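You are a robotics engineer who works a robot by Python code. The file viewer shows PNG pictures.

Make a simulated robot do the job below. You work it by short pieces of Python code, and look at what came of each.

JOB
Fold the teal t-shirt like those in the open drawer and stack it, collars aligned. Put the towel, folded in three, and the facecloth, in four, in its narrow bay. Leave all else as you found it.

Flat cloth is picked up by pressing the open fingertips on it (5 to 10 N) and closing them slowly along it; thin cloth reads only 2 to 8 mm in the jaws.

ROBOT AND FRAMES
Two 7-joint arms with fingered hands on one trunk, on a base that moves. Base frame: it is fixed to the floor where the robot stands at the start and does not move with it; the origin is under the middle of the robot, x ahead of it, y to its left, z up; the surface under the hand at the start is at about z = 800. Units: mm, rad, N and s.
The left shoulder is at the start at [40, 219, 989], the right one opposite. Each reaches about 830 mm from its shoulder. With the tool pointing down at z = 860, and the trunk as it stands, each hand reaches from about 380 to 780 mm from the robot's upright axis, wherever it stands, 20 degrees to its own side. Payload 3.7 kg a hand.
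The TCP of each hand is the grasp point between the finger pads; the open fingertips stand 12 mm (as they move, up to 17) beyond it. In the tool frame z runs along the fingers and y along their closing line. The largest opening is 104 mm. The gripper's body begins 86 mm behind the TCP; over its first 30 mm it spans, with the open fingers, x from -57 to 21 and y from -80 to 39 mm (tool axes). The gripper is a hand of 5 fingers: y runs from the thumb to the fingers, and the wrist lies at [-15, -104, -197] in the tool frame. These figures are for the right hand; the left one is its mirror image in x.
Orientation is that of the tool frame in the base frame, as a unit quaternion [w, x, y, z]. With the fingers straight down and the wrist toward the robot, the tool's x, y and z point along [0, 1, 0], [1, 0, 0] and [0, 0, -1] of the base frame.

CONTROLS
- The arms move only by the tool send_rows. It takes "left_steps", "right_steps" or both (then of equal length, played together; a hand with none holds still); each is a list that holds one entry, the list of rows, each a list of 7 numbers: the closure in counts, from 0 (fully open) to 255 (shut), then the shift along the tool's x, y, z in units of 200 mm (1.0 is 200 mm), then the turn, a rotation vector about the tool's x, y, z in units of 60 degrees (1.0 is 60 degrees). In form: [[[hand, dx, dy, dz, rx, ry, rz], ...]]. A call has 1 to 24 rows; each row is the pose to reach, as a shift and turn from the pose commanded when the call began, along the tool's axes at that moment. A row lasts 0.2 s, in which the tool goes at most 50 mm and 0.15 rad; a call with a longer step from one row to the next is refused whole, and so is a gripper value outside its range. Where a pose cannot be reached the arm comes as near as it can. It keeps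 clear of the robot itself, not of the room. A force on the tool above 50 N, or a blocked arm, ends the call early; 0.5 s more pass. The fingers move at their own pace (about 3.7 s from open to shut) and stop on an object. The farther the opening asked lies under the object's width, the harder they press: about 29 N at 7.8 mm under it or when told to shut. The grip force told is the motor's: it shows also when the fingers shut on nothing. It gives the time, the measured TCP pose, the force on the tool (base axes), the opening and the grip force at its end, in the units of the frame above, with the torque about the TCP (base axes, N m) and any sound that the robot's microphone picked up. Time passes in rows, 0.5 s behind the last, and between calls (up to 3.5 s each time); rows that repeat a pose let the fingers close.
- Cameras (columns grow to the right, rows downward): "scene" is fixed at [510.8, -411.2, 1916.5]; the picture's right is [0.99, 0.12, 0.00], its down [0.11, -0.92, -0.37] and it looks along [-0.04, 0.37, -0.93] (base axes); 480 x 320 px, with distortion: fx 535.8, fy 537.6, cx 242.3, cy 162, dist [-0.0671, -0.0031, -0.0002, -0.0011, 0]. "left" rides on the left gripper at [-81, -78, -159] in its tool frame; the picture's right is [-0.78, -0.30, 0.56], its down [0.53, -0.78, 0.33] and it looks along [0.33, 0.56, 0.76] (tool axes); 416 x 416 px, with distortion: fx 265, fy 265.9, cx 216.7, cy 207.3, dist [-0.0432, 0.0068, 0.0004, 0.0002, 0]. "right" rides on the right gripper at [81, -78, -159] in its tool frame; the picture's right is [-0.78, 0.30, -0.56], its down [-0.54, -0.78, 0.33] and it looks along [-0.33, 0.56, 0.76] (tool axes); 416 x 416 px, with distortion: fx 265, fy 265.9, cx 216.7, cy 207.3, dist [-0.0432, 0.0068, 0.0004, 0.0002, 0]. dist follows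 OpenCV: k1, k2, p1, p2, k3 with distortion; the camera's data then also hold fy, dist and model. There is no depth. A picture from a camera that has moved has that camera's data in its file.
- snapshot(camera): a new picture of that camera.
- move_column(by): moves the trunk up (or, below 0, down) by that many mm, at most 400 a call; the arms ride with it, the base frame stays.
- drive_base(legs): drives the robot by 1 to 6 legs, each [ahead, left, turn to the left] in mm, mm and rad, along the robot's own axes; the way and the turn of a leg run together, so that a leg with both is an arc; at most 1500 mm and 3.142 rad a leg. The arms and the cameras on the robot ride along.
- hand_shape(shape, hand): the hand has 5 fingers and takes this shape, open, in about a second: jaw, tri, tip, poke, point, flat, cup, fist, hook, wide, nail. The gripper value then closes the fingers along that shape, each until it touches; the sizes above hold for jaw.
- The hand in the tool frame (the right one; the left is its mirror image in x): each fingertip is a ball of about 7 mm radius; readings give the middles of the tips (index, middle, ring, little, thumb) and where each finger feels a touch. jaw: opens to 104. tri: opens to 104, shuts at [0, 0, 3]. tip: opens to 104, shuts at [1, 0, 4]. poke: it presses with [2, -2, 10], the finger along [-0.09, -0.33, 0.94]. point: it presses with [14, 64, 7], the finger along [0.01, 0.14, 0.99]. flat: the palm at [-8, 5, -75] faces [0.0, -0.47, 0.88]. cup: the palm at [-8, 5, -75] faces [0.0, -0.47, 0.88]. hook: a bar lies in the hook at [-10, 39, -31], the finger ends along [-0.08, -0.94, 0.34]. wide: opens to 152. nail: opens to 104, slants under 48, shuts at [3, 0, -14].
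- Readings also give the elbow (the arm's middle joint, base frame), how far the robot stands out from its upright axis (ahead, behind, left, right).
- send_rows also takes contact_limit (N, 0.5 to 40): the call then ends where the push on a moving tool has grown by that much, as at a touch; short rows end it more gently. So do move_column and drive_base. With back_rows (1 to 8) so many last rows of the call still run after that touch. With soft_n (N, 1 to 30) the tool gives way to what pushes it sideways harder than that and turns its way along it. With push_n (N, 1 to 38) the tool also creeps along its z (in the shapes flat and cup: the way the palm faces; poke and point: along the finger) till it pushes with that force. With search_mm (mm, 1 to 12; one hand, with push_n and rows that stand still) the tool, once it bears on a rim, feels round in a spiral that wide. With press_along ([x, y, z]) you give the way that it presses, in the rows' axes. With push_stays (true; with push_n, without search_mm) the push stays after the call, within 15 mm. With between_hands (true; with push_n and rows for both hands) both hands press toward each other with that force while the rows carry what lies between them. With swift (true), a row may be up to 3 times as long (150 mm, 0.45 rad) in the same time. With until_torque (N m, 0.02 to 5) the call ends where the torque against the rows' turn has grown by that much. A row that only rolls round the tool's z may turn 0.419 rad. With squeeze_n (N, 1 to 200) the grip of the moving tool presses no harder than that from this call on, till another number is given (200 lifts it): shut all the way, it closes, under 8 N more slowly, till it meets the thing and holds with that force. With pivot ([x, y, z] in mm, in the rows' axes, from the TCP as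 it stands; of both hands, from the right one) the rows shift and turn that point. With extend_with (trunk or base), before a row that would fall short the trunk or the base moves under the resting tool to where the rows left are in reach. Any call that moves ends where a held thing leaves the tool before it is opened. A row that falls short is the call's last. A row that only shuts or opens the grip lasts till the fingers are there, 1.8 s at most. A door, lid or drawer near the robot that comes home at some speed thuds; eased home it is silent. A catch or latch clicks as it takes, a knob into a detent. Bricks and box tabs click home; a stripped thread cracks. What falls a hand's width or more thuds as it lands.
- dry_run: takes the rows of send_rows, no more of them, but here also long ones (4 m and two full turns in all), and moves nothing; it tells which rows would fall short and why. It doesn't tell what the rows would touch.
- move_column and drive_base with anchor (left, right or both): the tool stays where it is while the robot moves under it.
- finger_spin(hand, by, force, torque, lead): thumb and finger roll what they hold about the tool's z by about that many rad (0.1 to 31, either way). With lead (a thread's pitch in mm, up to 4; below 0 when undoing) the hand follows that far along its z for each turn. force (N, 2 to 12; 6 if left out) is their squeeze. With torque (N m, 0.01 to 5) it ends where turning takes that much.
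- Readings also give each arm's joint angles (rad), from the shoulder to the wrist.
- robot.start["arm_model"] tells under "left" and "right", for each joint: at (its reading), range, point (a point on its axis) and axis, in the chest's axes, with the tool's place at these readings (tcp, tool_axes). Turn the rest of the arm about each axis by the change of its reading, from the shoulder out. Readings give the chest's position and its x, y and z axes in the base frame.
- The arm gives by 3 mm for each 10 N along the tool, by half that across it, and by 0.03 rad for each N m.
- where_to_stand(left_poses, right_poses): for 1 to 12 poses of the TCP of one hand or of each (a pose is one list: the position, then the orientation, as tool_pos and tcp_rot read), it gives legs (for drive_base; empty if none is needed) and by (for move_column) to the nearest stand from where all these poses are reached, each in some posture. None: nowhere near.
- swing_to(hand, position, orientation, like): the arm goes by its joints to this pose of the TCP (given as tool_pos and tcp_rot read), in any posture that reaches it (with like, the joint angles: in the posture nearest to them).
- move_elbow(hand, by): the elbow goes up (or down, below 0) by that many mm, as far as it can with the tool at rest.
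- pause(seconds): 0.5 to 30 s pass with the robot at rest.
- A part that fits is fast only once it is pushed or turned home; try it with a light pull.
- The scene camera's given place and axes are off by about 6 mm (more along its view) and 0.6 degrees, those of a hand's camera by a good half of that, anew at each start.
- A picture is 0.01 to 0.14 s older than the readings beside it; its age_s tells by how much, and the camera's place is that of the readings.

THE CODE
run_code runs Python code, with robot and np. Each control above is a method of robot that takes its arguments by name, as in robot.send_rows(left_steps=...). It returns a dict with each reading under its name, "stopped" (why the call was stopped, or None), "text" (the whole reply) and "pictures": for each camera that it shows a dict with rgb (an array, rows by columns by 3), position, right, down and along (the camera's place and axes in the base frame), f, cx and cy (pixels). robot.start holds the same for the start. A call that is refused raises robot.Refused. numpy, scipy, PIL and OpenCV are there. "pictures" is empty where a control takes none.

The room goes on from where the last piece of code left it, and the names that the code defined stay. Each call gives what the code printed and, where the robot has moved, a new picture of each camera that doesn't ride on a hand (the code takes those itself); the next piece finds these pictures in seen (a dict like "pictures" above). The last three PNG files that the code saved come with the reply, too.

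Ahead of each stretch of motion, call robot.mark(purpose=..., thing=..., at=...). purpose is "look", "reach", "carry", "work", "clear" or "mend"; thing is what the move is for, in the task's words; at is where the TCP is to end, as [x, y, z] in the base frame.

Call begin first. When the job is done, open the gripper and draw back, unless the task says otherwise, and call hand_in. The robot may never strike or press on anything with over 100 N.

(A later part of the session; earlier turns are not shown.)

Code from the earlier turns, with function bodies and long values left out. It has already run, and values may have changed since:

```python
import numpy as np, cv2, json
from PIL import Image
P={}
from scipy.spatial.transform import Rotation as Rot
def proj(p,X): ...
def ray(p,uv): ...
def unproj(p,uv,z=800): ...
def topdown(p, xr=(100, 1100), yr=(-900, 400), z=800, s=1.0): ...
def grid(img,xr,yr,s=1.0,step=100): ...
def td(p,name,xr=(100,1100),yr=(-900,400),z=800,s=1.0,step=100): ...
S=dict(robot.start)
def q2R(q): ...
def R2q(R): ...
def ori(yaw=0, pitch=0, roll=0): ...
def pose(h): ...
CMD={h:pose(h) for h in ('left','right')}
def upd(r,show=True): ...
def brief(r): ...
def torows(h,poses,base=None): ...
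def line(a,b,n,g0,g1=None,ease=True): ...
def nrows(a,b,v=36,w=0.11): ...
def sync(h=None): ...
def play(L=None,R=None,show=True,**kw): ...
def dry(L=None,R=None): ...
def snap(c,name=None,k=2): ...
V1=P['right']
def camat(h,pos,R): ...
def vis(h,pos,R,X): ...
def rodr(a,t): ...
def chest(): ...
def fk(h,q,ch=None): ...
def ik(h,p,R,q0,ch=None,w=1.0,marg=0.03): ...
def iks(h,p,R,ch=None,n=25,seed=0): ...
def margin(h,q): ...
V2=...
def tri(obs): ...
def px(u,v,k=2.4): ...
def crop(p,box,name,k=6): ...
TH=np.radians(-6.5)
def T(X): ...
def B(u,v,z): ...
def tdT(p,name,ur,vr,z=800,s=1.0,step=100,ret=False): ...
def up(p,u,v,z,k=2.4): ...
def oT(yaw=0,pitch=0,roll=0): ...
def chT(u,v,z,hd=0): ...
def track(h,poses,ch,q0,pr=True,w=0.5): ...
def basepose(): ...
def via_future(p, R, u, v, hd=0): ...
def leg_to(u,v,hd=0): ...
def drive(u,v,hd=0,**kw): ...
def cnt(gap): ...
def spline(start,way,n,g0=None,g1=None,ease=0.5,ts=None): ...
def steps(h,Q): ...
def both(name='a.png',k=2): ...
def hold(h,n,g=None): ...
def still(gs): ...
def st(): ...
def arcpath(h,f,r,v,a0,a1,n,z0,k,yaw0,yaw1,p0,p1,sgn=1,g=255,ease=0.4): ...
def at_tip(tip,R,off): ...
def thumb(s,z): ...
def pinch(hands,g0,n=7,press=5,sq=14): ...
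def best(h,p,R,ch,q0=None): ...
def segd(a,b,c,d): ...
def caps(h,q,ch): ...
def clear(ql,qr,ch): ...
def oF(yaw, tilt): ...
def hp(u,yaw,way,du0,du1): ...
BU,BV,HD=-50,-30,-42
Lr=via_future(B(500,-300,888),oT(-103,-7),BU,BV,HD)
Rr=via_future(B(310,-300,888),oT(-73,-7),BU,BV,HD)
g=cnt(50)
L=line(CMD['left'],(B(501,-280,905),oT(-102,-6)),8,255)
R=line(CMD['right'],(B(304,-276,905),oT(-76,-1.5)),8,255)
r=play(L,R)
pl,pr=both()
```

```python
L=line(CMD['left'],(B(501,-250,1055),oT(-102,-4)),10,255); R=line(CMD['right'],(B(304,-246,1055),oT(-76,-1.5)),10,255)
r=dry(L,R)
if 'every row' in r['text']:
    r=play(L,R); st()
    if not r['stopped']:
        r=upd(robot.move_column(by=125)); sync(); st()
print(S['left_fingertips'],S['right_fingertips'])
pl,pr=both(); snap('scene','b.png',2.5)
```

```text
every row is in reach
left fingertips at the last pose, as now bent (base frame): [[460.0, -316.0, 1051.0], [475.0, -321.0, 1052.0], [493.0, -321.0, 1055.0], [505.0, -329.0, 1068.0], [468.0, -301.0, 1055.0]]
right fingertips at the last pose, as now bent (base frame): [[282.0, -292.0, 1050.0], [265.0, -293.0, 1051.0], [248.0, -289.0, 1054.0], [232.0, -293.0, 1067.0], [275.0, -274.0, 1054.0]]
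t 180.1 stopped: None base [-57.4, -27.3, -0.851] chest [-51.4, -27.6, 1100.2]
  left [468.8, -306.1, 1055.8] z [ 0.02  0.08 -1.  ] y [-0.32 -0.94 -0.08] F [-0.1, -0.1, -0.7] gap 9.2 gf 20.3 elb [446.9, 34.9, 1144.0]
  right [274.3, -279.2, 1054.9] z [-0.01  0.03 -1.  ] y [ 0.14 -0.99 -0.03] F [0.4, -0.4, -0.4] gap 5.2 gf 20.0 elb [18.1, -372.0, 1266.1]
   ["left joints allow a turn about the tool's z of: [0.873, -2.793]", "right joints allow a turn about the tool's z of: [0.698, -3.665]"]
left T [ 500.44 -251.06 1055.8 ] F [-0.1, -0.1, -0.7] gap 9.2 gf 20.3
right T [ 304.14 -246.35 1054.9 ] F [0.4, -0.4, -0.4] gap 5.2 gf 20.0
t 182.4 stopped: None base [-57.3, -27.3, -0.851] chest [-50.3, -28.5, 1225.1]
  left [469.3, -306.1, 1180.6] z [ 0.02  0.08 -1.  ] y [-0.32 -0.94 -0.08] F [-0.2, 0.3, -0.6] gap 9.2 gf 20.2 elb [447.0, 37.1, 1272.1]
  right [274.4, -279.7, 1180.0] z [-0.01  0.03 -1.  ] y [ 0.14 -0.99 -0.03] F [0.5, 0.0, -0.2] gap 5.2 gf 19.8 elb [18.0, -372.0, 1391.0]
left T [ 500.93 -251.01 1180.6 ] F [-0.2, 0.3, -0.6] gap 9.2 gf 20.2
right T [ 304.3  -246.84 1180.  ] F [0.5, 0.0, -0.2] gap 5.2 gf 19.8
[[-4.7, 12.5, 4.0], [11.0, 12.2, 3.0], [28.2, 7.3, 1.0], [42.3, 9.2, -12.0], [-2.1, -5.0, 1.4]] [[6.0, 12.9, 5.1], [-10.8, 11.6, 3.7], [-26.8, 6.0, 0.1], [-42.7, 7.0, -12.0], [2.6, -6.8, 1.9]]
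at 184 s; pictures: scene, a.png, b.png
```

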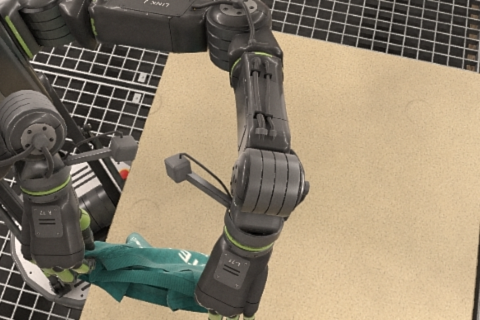

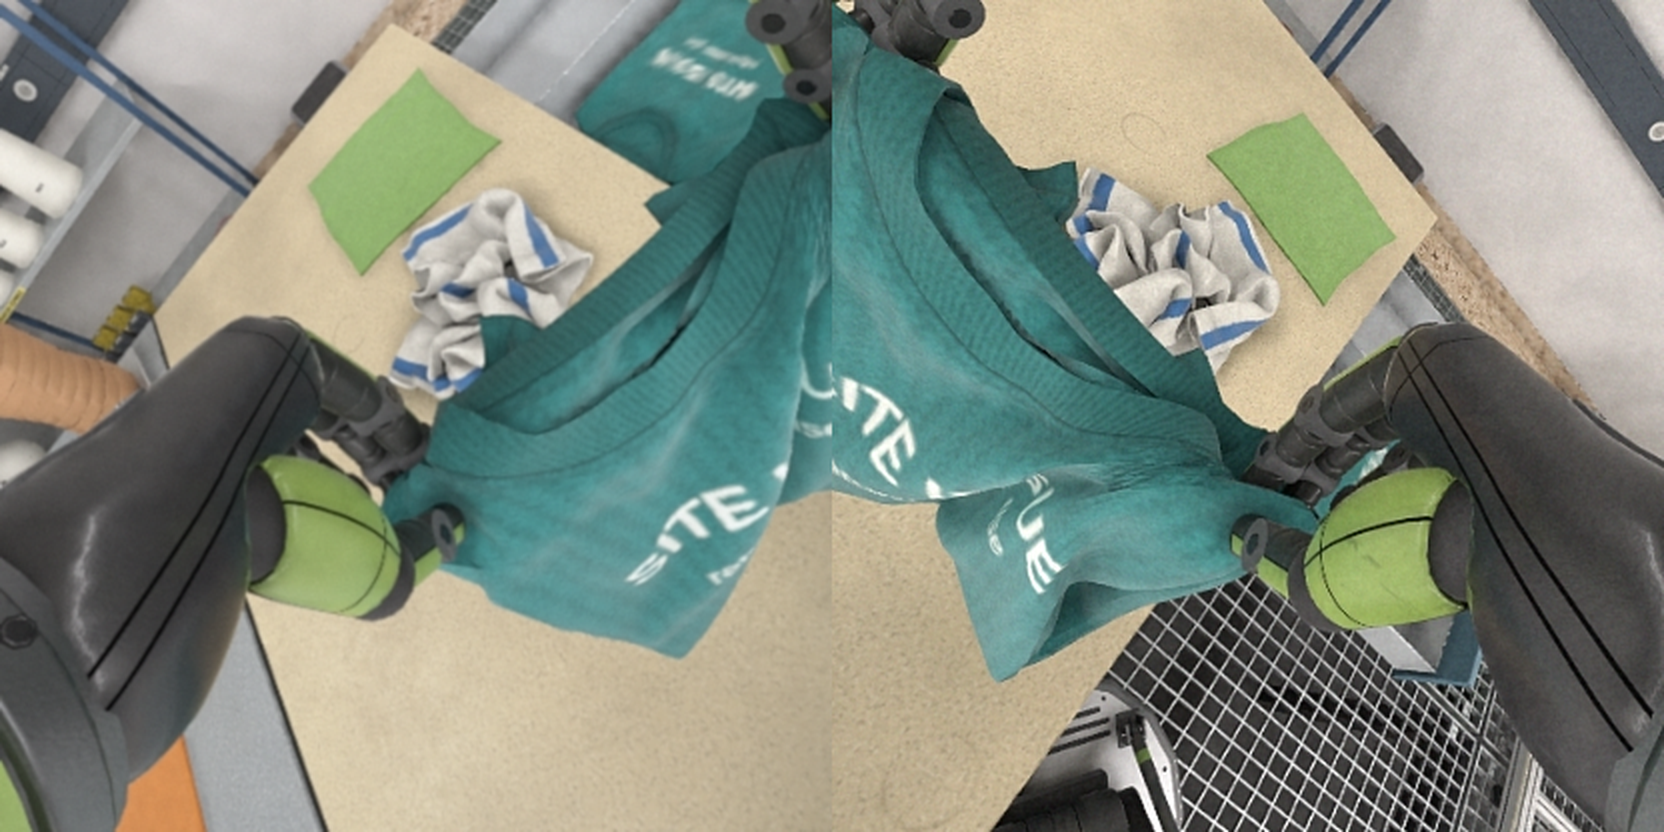

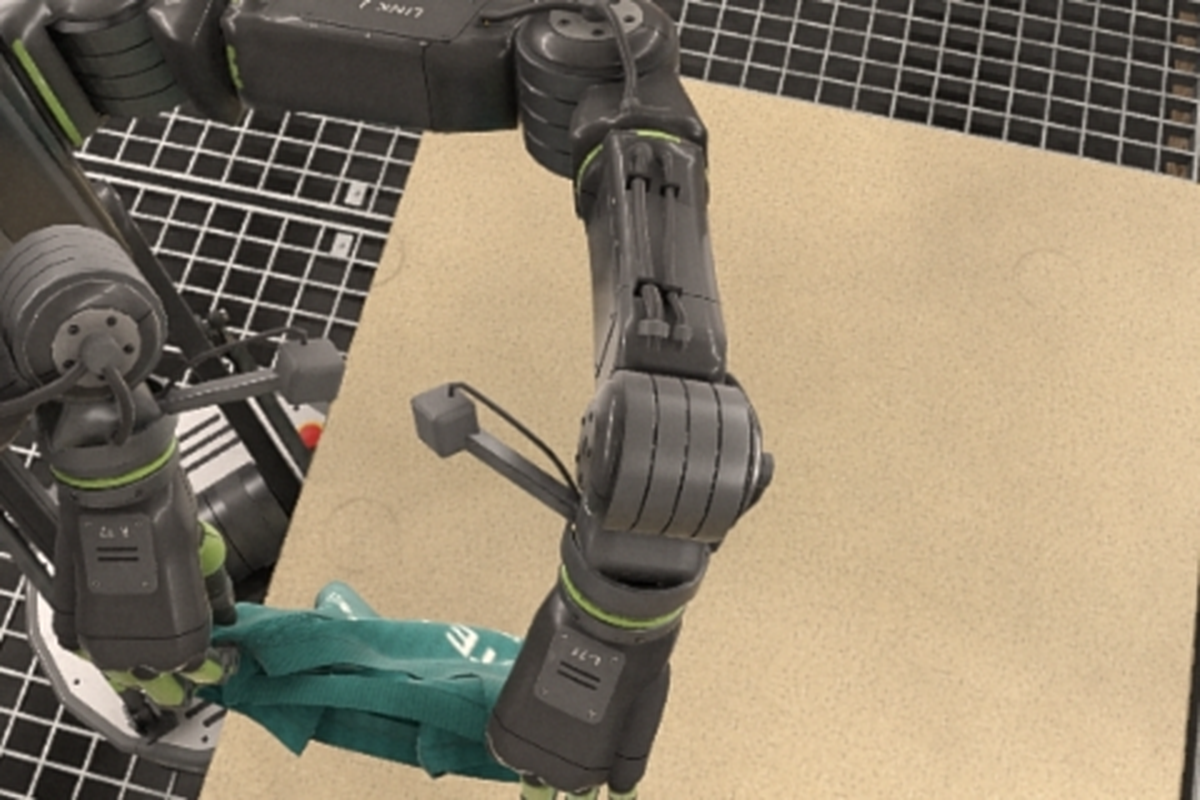

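```python
print(up(P['left'],682,658,870,2),up(P['right'],168,682,870,2))
tdT(V2,'a.png',(-2500,300),(-2500,300),z=0,s=0.35,step=200); tdT(P['right'],'b.png',(-2500,500),(-2500,300),z=0,s=0.35,step=200)
PLh,PRh=P['left'],P['right']
tdT(PLh,'c.png',(150,700),(-1250,-400),z=802,s=1.3,step=50)
```

```text
[ 521.73 -172.08  870.  ] [ 283.25 -164.15  870.  ]
at 184 s; pictures: a.png, b.png, c.png
```

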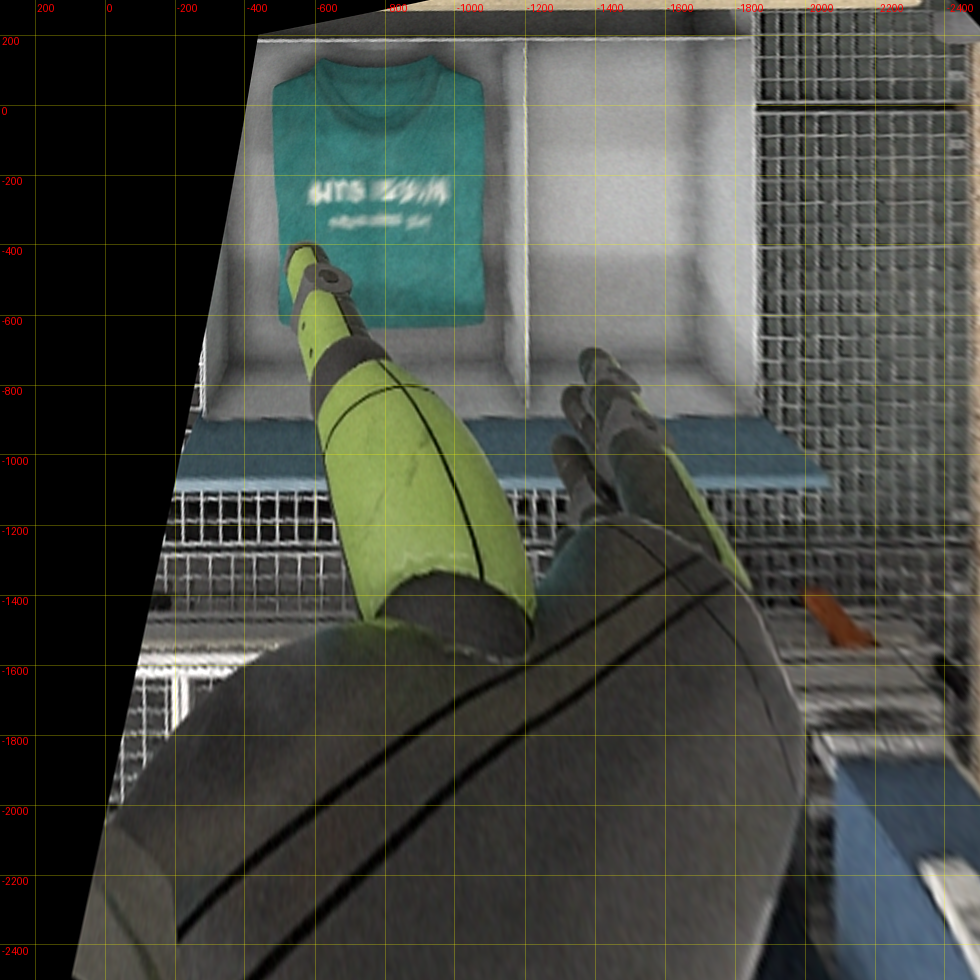

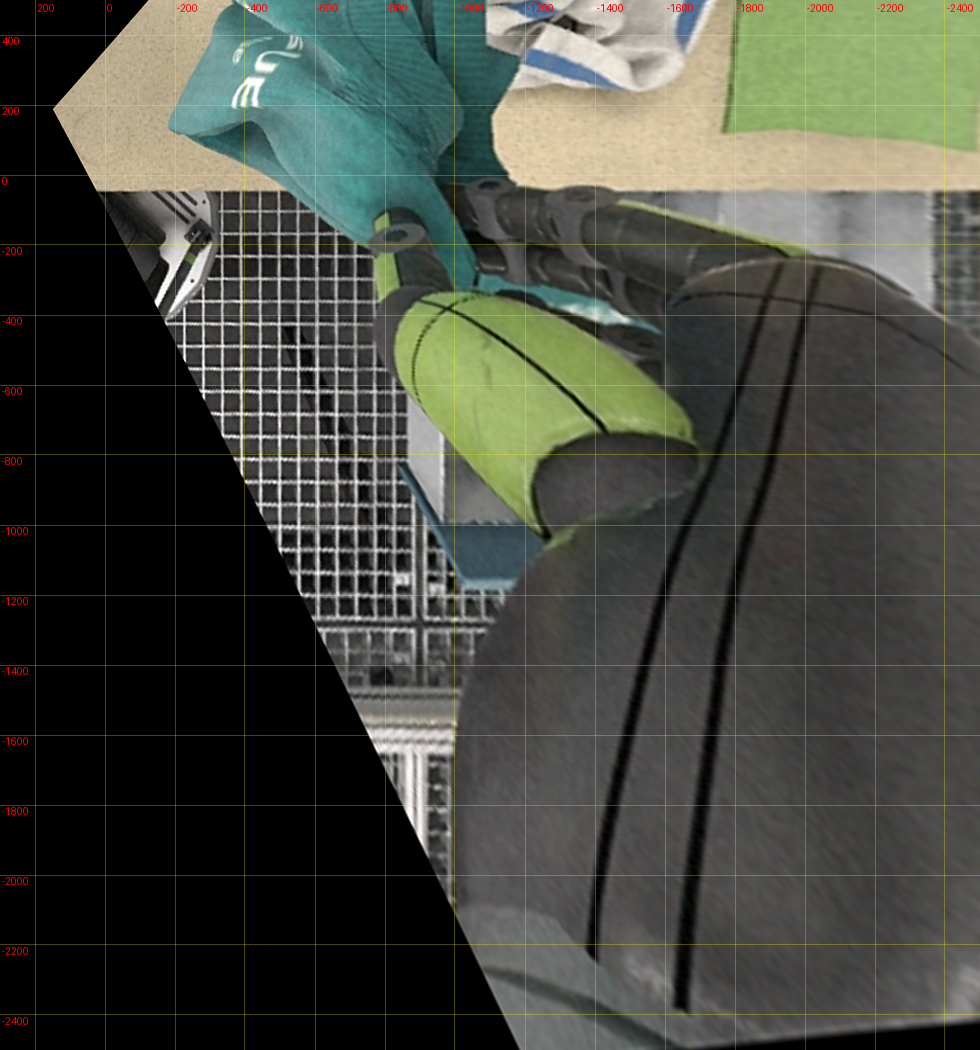

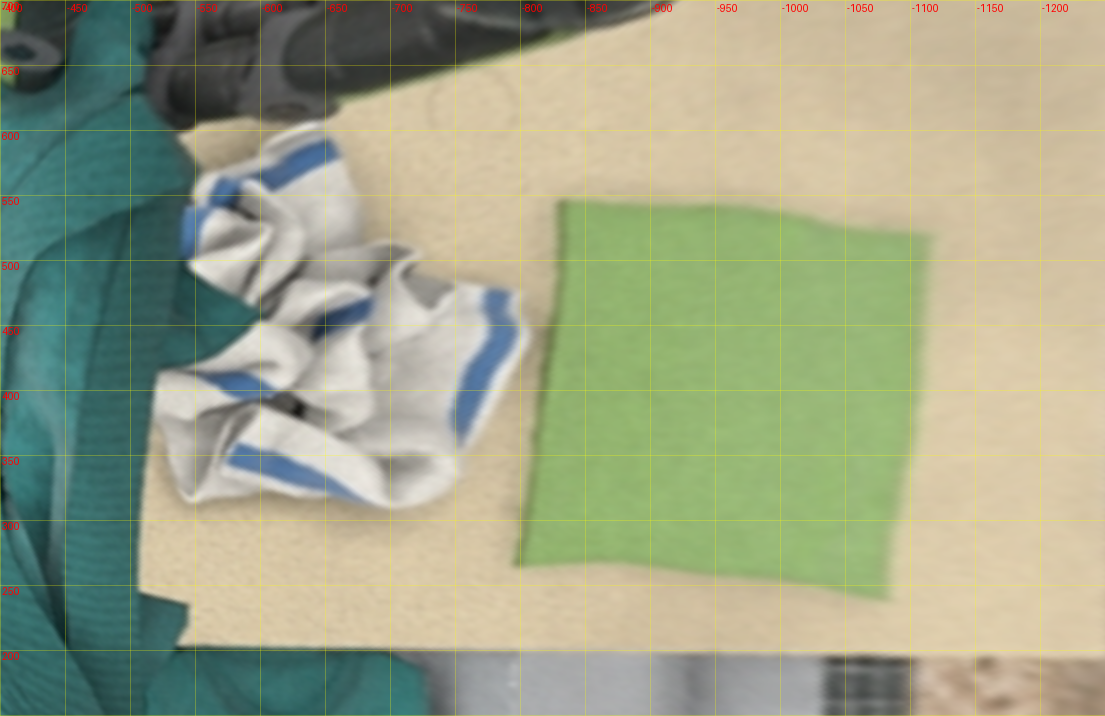

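```python
def pair(c,yaw,half,z,toe=13,pl=-2,pr=-2):
    # centre c (table u,v), packet heading yaw (table, deg): returns left,right poses
    n=np.array([-np.sin(np.radians(yaw)),np.cos(np.radians(yaw))]); c=np.array(c,float)
    return (B(*(c+n*half),z),oT(yaw-toe,pl)),(B(*(c-n*half),z),oT(yaw+toe,pr))
b,h=basepose(); hd=np.degrees(h-TH); bt=T(b)[:2]
c1=bt+440*np.array([np.cos(np.radians(hd)),np.sin(np.radians(hd))]); c0=np.array([402.5,-249])
L=[];R=[];n=14
for i in range(1,n+1):
    t=i/n; t=0.5*t+0.5*(0.5-0.5*np.cos(np.pi*t))
    a,bb=pair(c0+(c1-c0)*t,-89+(hd+89)*t,98.5+8.5*t,1180,13,-4+2*t,-1.5-0.5*t); L.append((*a,255)); R.append((*bb,255))
print(c1,steps('left',L),steps('right',R)); r=dry(L,R)
if 'every row' in r['text']:
    r=play(L,R); st(); print(S['left_joint angles'],S['right_joint angles'])
pl,pr=both(); snap('scene','b.png',2.5)
```

```text
[ 271.81 -329.5 ] (np.float64(14.8), 0.075) (np.float64(17.7), 0.075)
every row is in reach
left fingertips at the last pose, as now bent (base frame): [[314.0, -301.0, 1175.0], [328.0, -293.0, 1176.0], [340.0, -280.0, 1179.0], [354.0, -276.0, 1192.0], [308.0, -284.0, 1179.0]]
right fingertips at the last pose, as now bent (base frame): [[165.0, -431.0, 1175.0], [155.0, -444.0, 1176.0], [140.0, -454.0, 1179.0], [132.0, -468.0, 1192.0], [148.0, -422.0, 1179.0]]
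t 187.0 stopped: None base [-57.4, -27.3, -0.851] chest [-52.9, -29.8, 1224.7]
  left [311.4, -288.6, 1179.2] z [-0.01  0.03 -1.  ] y [ 0.47 -0.88 -0.03] F [-0.7, -1.1, -0.5] gap 8.7 gf 19.9 elb [438.9, 41.9, 1311.0]
  right [150.7, -428.5, 1179.9] z [-0.03  0.02 -1.  ] y [ 0.81 -0.59 -0.04] F [1.4, 0.9, 0.2] gap 3.3 gf 19.8 elb [-203.9, -498.9, 1337.2]
   ["left joints allow a turn about the tool's z of: [3.316, -2.618]", "right joints allow a turn about the tool's z of: [2.618, -3.316]"]
left T [ 342.07 -251.49 1179.2 ] F [-0.7, -1.1, -0.5] gap 8.7 gf 19.9
right T [ 198.24 -408.69 1179.9 ] F [1.4, 0.9, 0.2] gap 3.3 gf 19.8
[1.909, 0.735, -1.408, 2.063, 1.419, -1.52, 1.121] [2.046, 0.759, -1.567, 2.061, 1.487, -1.419, 1.121]
at 189 s; pictures: scene, a.png, b.png
```

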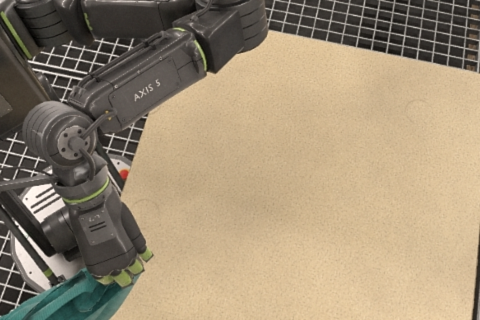

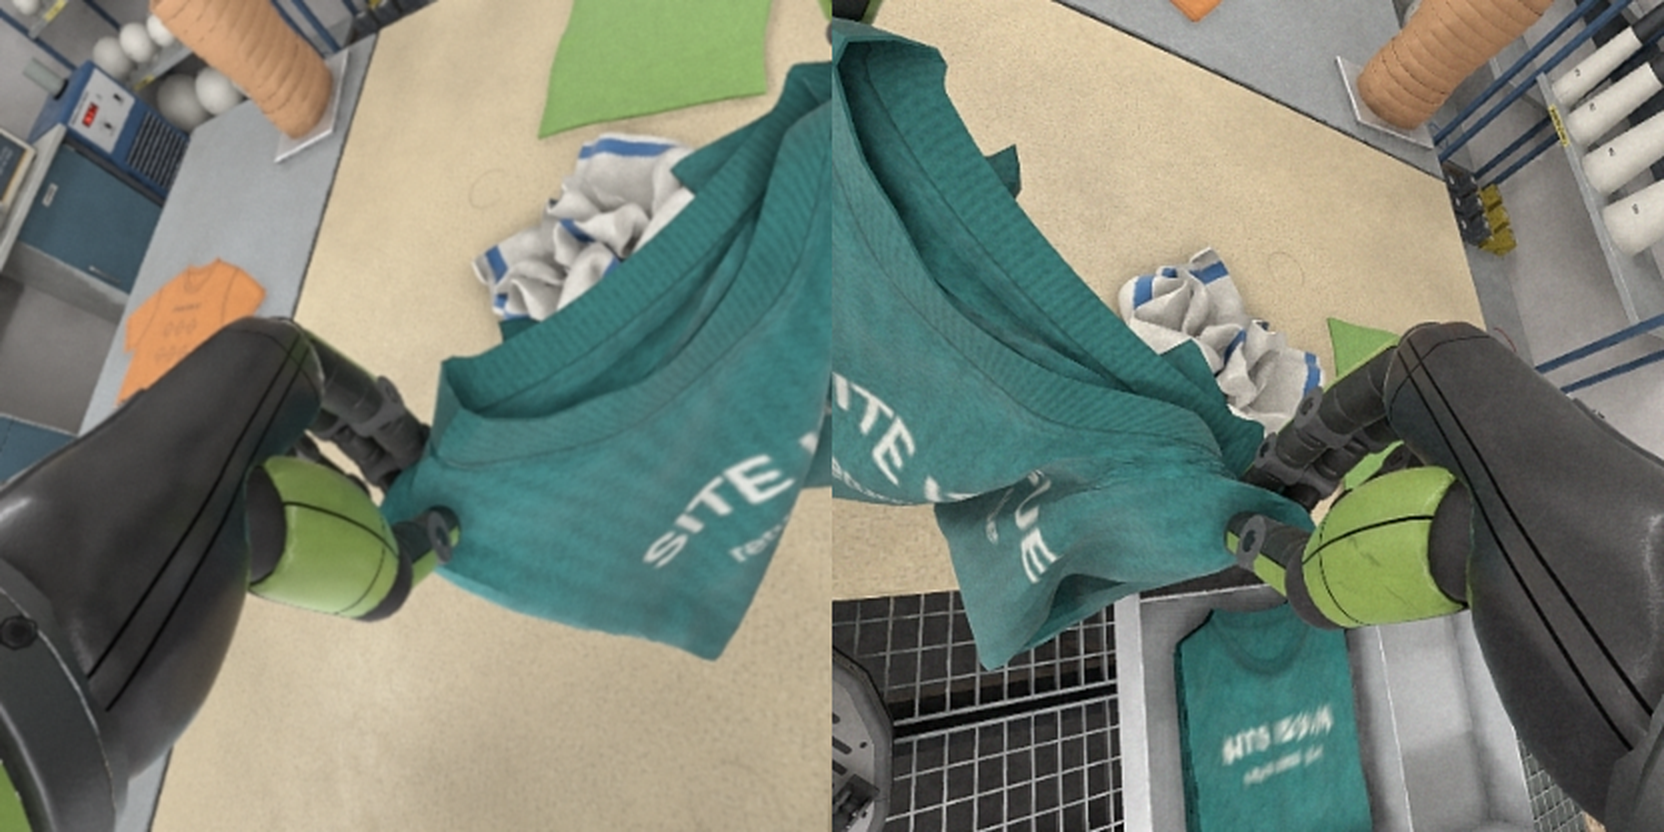

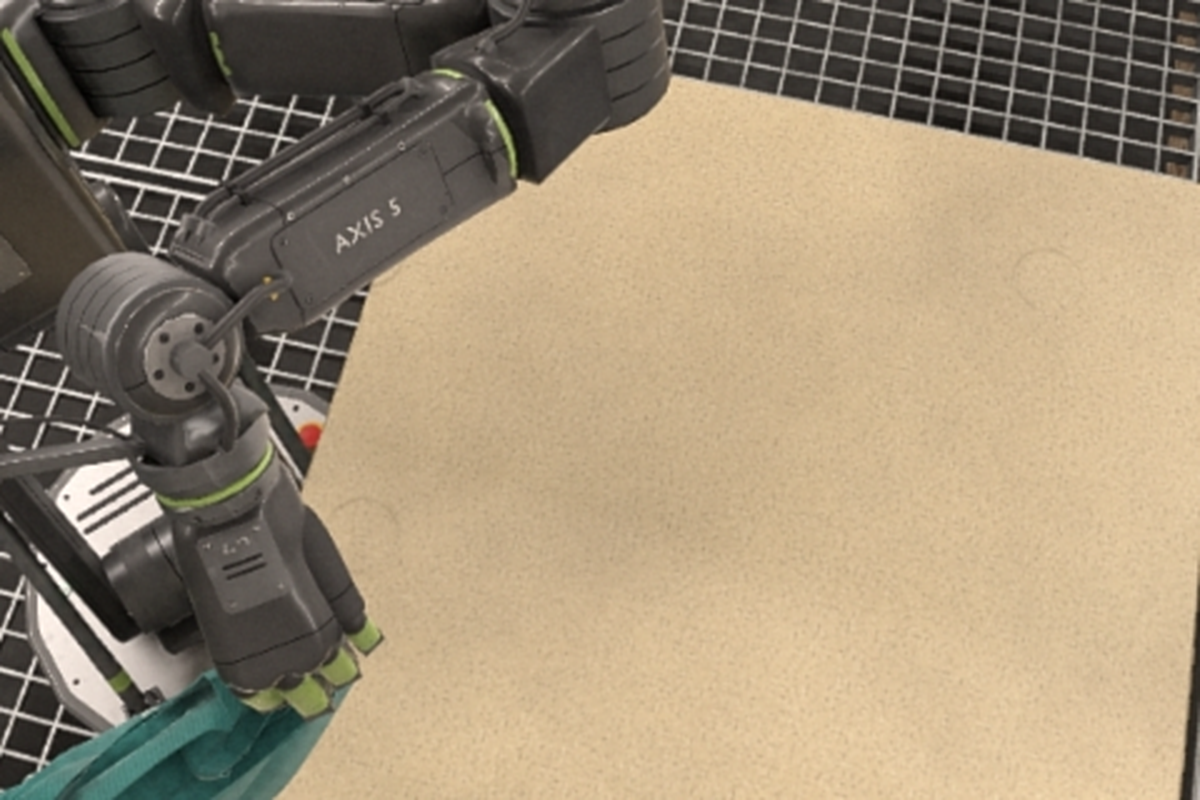

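```python
def legs_to(pts):
    b,h=basepose(); out=[]
    for u,v,hd in pts:
        th=np.radians(hd)+TH-h; d=Rot.from_euler('z',-(h+th/2)).apply(B(u,v,0)-b)[:2]
        k=1 if abs(th)<1e-4 else (th/2)/np.sin(th/2)
        out.append([float(d[0]*k),float(d[1]*k),float(th)]); b=B(u,v,0); h=h+th
    return out
def drives(pts,**kw):
    l=legs_to(pts); print('legs',np.round(l,2)); r=upd(robot.drive_base(legs=l,**kw)); sync()
    b,h=basepose(); print('base T',T(b),np.degrees(h-TH)); return r
r=drives([(-595,-270,0),(-595,-746,0)]); st()
pl,pr=both()
Image.fromarray(np.hstack([np.array(grid(tdT(p,None,(-350,300),(-1050,-450),z=667,s=1.3,ret=True),(-350,300),(-1050,-450),1.3,50)) for p in (pl,pr)])).save('c.png')
```

```text
legs [[-429.14 -425.09    0.74]
 [  -0.   -476.      0.  ]]
t 195.3 stopped: None base [-666.8, -673.6, -0.117] chest [-666.4, -670.0, 1224.7]
  left [-222.4, -616.4, 1179.2] z [-0.03  0.01 -1.  ] y [ 0.94 -0.33 -0.03] F [0.0, -1.5, -0.4] gap 8.5 gf 20.2 elb [-351.0, -287.9, 1311.0]
  right [-247.1, -828.7, 1180.6] z [-0.04 -0.   -1.  ] y [ 0.99  0.1  -0.04] F [0.4, 1.6, 0.0] gap 3.3 gf 20.3 elb [-463.0, -1120.9, 1336.9]
base T [-586.26 -744.75    0.  ] -0.20360620303063176
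left T [-151.19 -637.61 1179.2 ] F [0.0, -1.5, -0.4] gap 8.5 gf 20.2
right T [-151.7  -851.35 1180.6 ] F [0.4, 1.6, 0.0] gap 3.3 gf 20.3
at 196 s; pictures: scene, a.png, c.png
```

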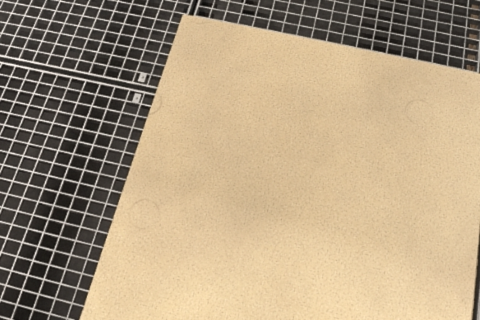

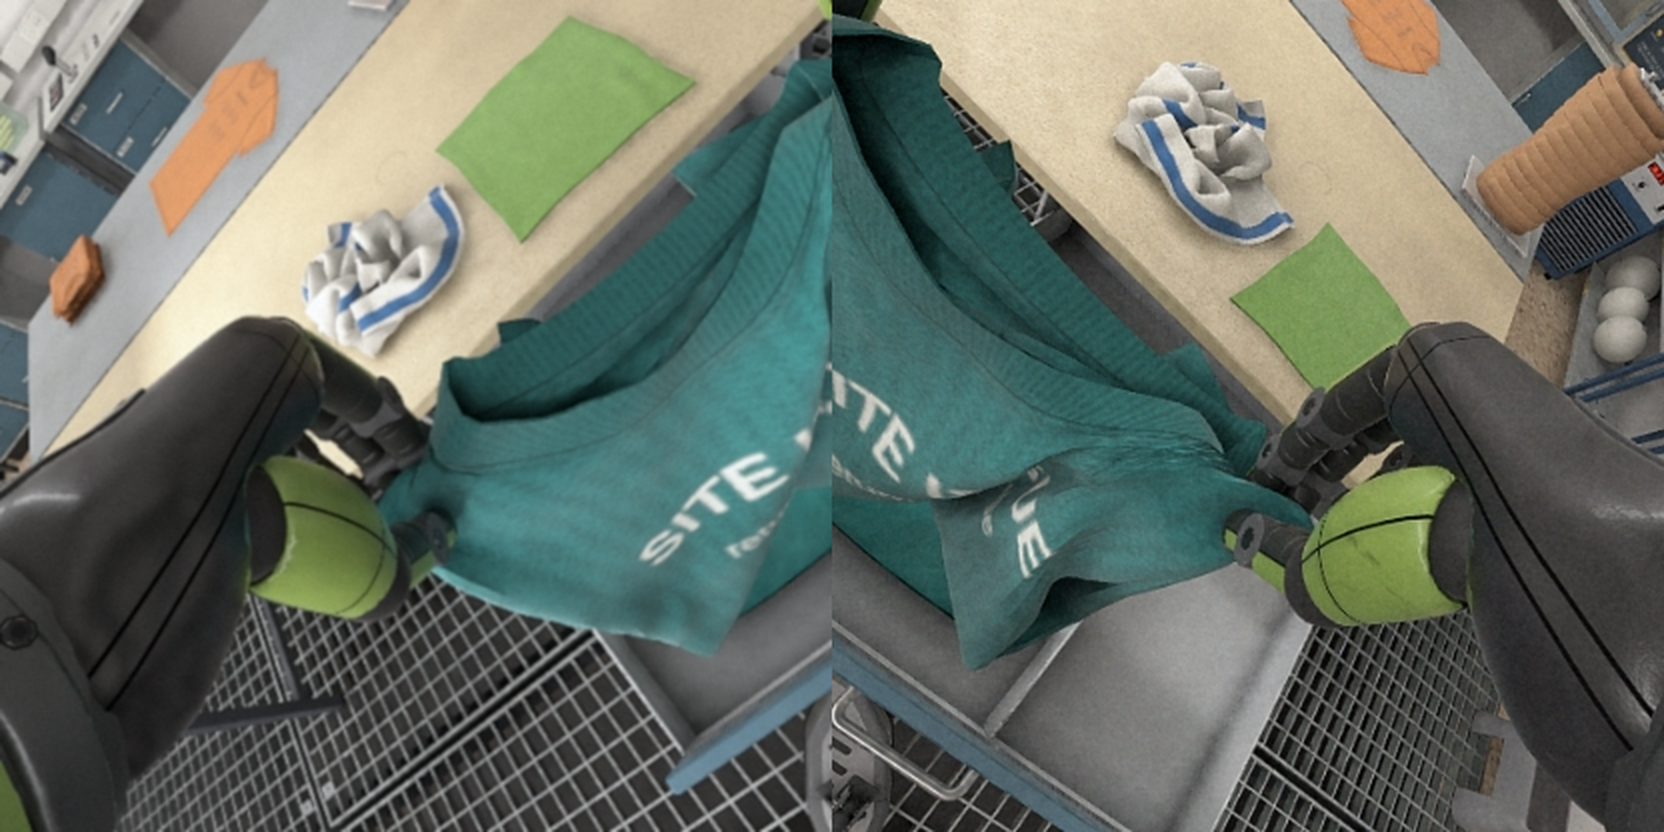

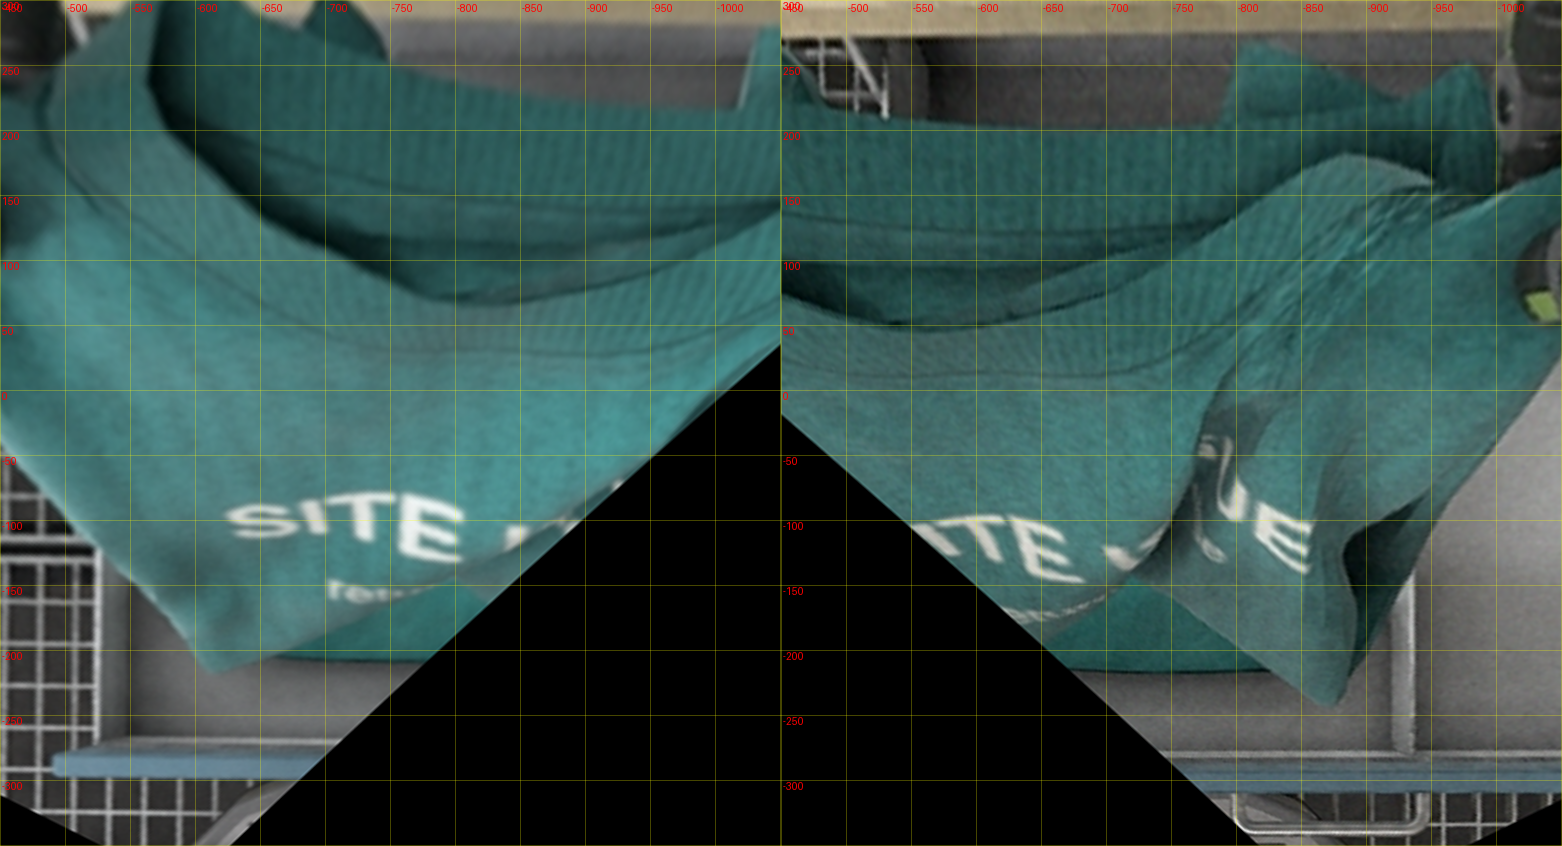

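```python
pl,pr=P['left'],P['right']; PLd,PRd=pl,pr
for uv in [(437,150),(523,242),(695,83),(570,17)]: print('L face',up(pl,*uv,802,2))
for uv in [(1328-832,223),(1230-832,299)]: print('R face',up(pr,*uv,802,2))
def tT(obs):
    x,e=tri(obs); return T(x),e
print('divider front top',tT([(V1,px(752,843)),(V2,px(588,550)),(pr,px(985-832,728,2))]),tT([(V2,px(588,550)),(pr,px(985-832,728,2))]))
print('left wall front top',tT([(V2,px(630,974)),(pl,px(690,748,2))]))
crop(pr,(0,250,250,416),'a.png',5); crop(pl,(270,250,416,416),'b.png',5)
print(T(V1['position']),T(V2['position']),T(pl['position']),T(pr['position']))
```

```text
L face [ 552.66 -832.58  802.  ]
L face [ 268.33 -800.09  802.  ]
L face [  242.63 -1073.93   802.  ]
L face [  521.56 -1106.98   802.  ]
R face [ 544.38 -825.38  802.  ]
R face [ 261.32 -798.3   802.  ]
divider front top (array([-271.89, -926.03,  685.85]), [4.7, 2.2, 5.8]) (array([-274.39, -925.35,  680.15]), [3.3, 3.3])
left wall front top (array([-269.3 , -538.09,  699.84]), [3.2, 3.2])
[ 483.11 -356.9  1381.8 ] [ 171.66 -716.88 1198.9 ] [-241.76 -702.18 1340.5 ] [-239.92 -789.94 1342.3 ]
at 196 s; pictures: a.png, b.png
```

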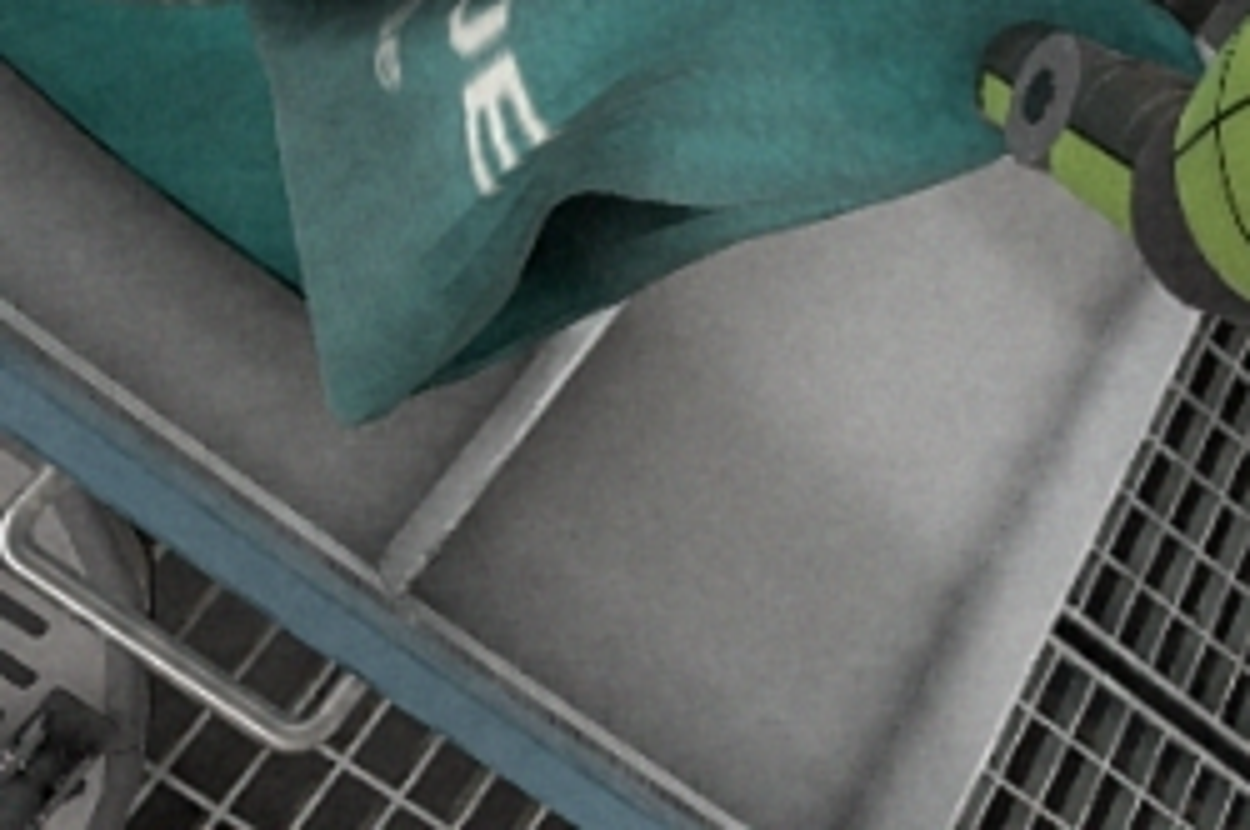

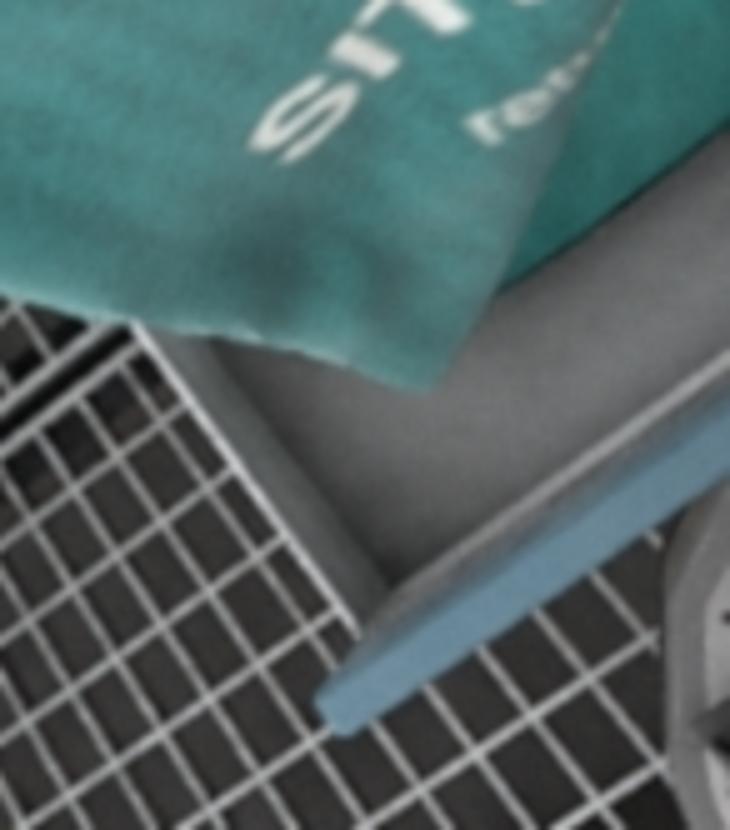

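```python
r=upd(robot.move_column(by=-225)); sync(); st()
pl,pr=both()
Image.fromarray(np.hstack([np.array(grid(tdT(p,None,(-350,300),(-1050,-450),z=637,s=1.3,ret=True),(-350,300),(-1050,-450),1.3,50)) for p in (pl,pr)])).save('c.png')
```

```text
t 199.3 stopped: None base [-666.9, -673.8, -0.117] chest [-668.3, -672.1, 1001.6]
  left [-223.0, -619.1, 955.2] z [-0.03  0.01 -1.  ] y [ 0.94 -0.33 -0.03] F [-0.1, -1.6, -0.4] gap 8.5 gf 19.9 elb [-350.0, -288.9, 1087.0]
  right [-247.4, -830.6, 955.9] z [-0.04  0.   -1.  ] y [ 0.99  0.1  -0.04] F [0.3, 1.4, 0.1] gap 3.3 gf 19.9 elb [-462.1, -1121.1, 1112.0]
left T [-151.48 -640.36  955.2 ] F [-0.1, -1.6, -0.4] gap 8.5 gf 19.9
right T [-151.78 -853.27  955.9 ] F [0.3, 1.4, 0.1] gap 3.3 gf 19.9
at 200 s; pictures: scene, a.png, c.png
```

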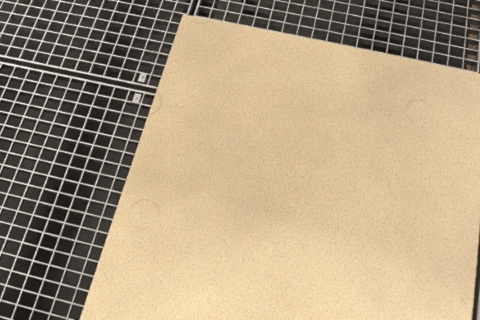

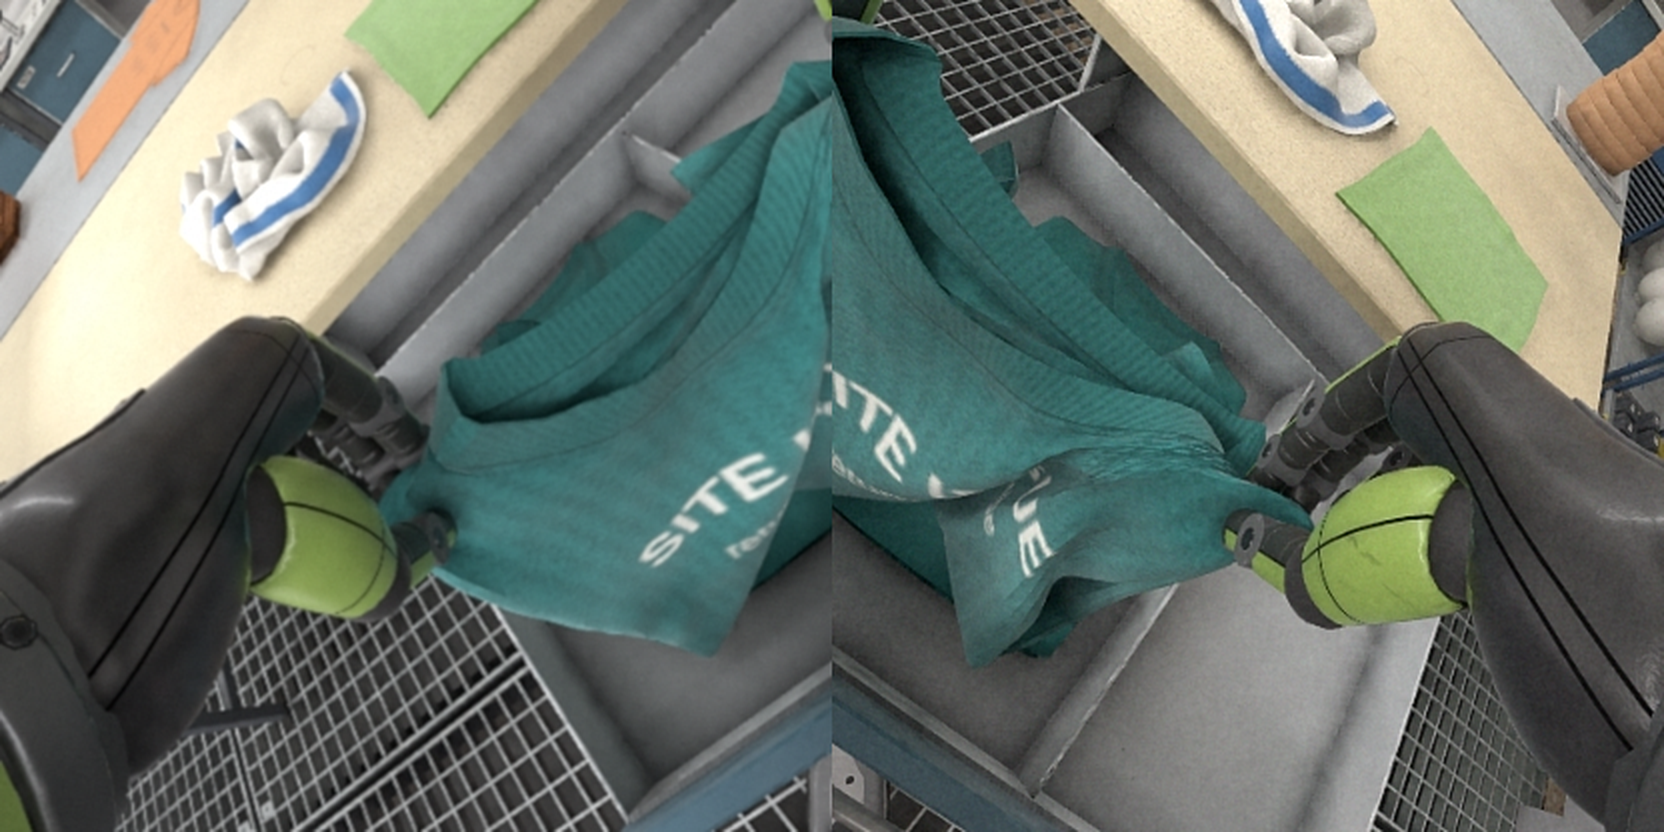

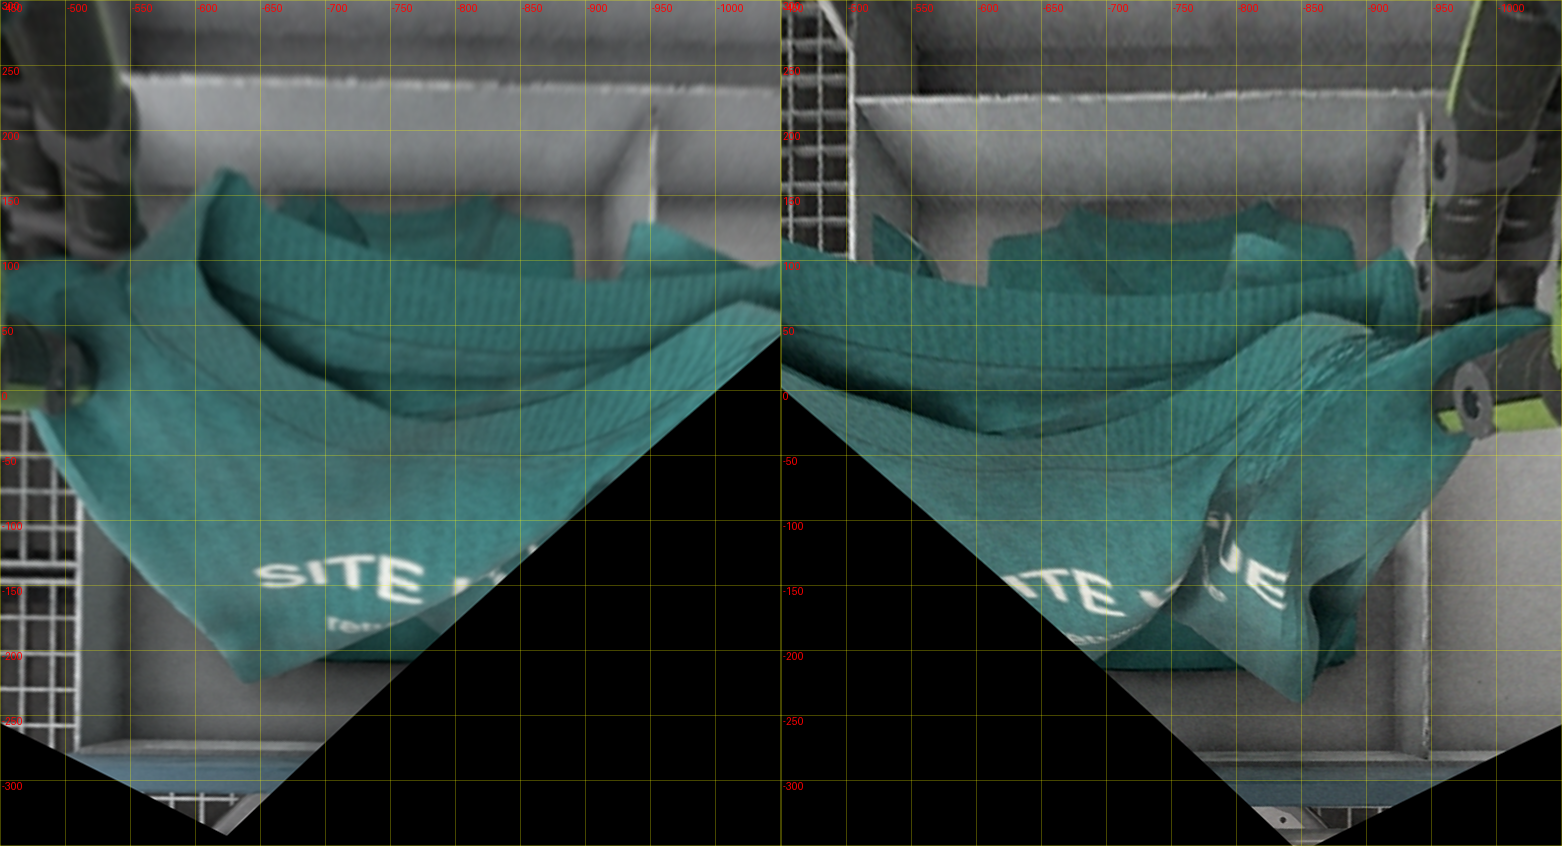

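```python
wp=[(-152,925),(-112,882),(-45,825),(22,752),(62,700)]
Lw=[pair((u,-749),0,105,z,13,-2,-2)[0] for u,z in wp]; Rw=[pair((u,-749),0,105,z,13,-2,-2)[1] for u,z in wp]
L=spline(CMD['left'],Lw,22,255); R=spline(CMD['right'],Rw,22,255)
print(steps('left',L),steps('right',R)); r=dry(L,R)
if 'every row' in r['text']:
    r=play(L,R); st()
def duo(name,ur,vr,z,s=1.5):
    Image.fromarray(np.hstack([np.array(grid(tdT(p,None,ur,vr,z=z,s=s,ret=True),ur,vr,s,50)) for p in (P['left'],P['right'])])).save(name)
pl,pr=both(); duo('c.png',(-300,250),(-1000,-500),645)
```

```text
(np.float64(20.0), 0.003) (np.float64(20.0), 0.004)
every row is in reach
left fingertips at the last pose, as now bent (base frame): [[-1.0, -653.0, 695.0], [5.0, -639.0, 695.0], [5.0, -621.0, 698.0], [12.0, -608.0, 711.0], [-15.0, -641.0, 699.0]]
right fingertips at the last pose, as now bent (base frame): [[-23.0, -848.0, 694.0], [-24.0, -864.0, 696.0], [-29.0, -881.0, 699.0], [-24.0, -896.0, 712.0], [-41.0, -849.0, 698.0]]
t 204.7 stopped: None base [-666.9, -673.8, -0.117] chest [-666.9, -672.2, 1000.2]
  left [-11.5, -646.5, 698.6] z [-0.03  0.01 -1.  ] y [ 0.94 -0.34 -0.03] F [-0.2, -1.4, 0.0] gap 8.5 gf 19.9 elb [-299.2, -388.9, 953.1]
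  right [-35.2, -855.4, 699.6] z [-0.04 -0.   -1.  ] y [ 0.99  0.12 -0.04] F [0.3, 1.5, 0.6] gap 3.3 gf 20.3 elb [-372.0, -1035.9, 972.1]
   ["left joints allow a turn about the tool's z of: [1.047, -1.396]", "right joints allow a turn about the tool's z of: [1.396, -1.047]"]
left T [  61.76 -643.65  698.6 ] F [-0.2, -1.4, 0.0] gap 8.5 gf 19.9
right T [  61.86 -853.89  699.6 ] F [0.3, 1.5, 0.6] gap 3.3 gf 20.3
at 205 s; pictures: scene, a.png, c.png
```

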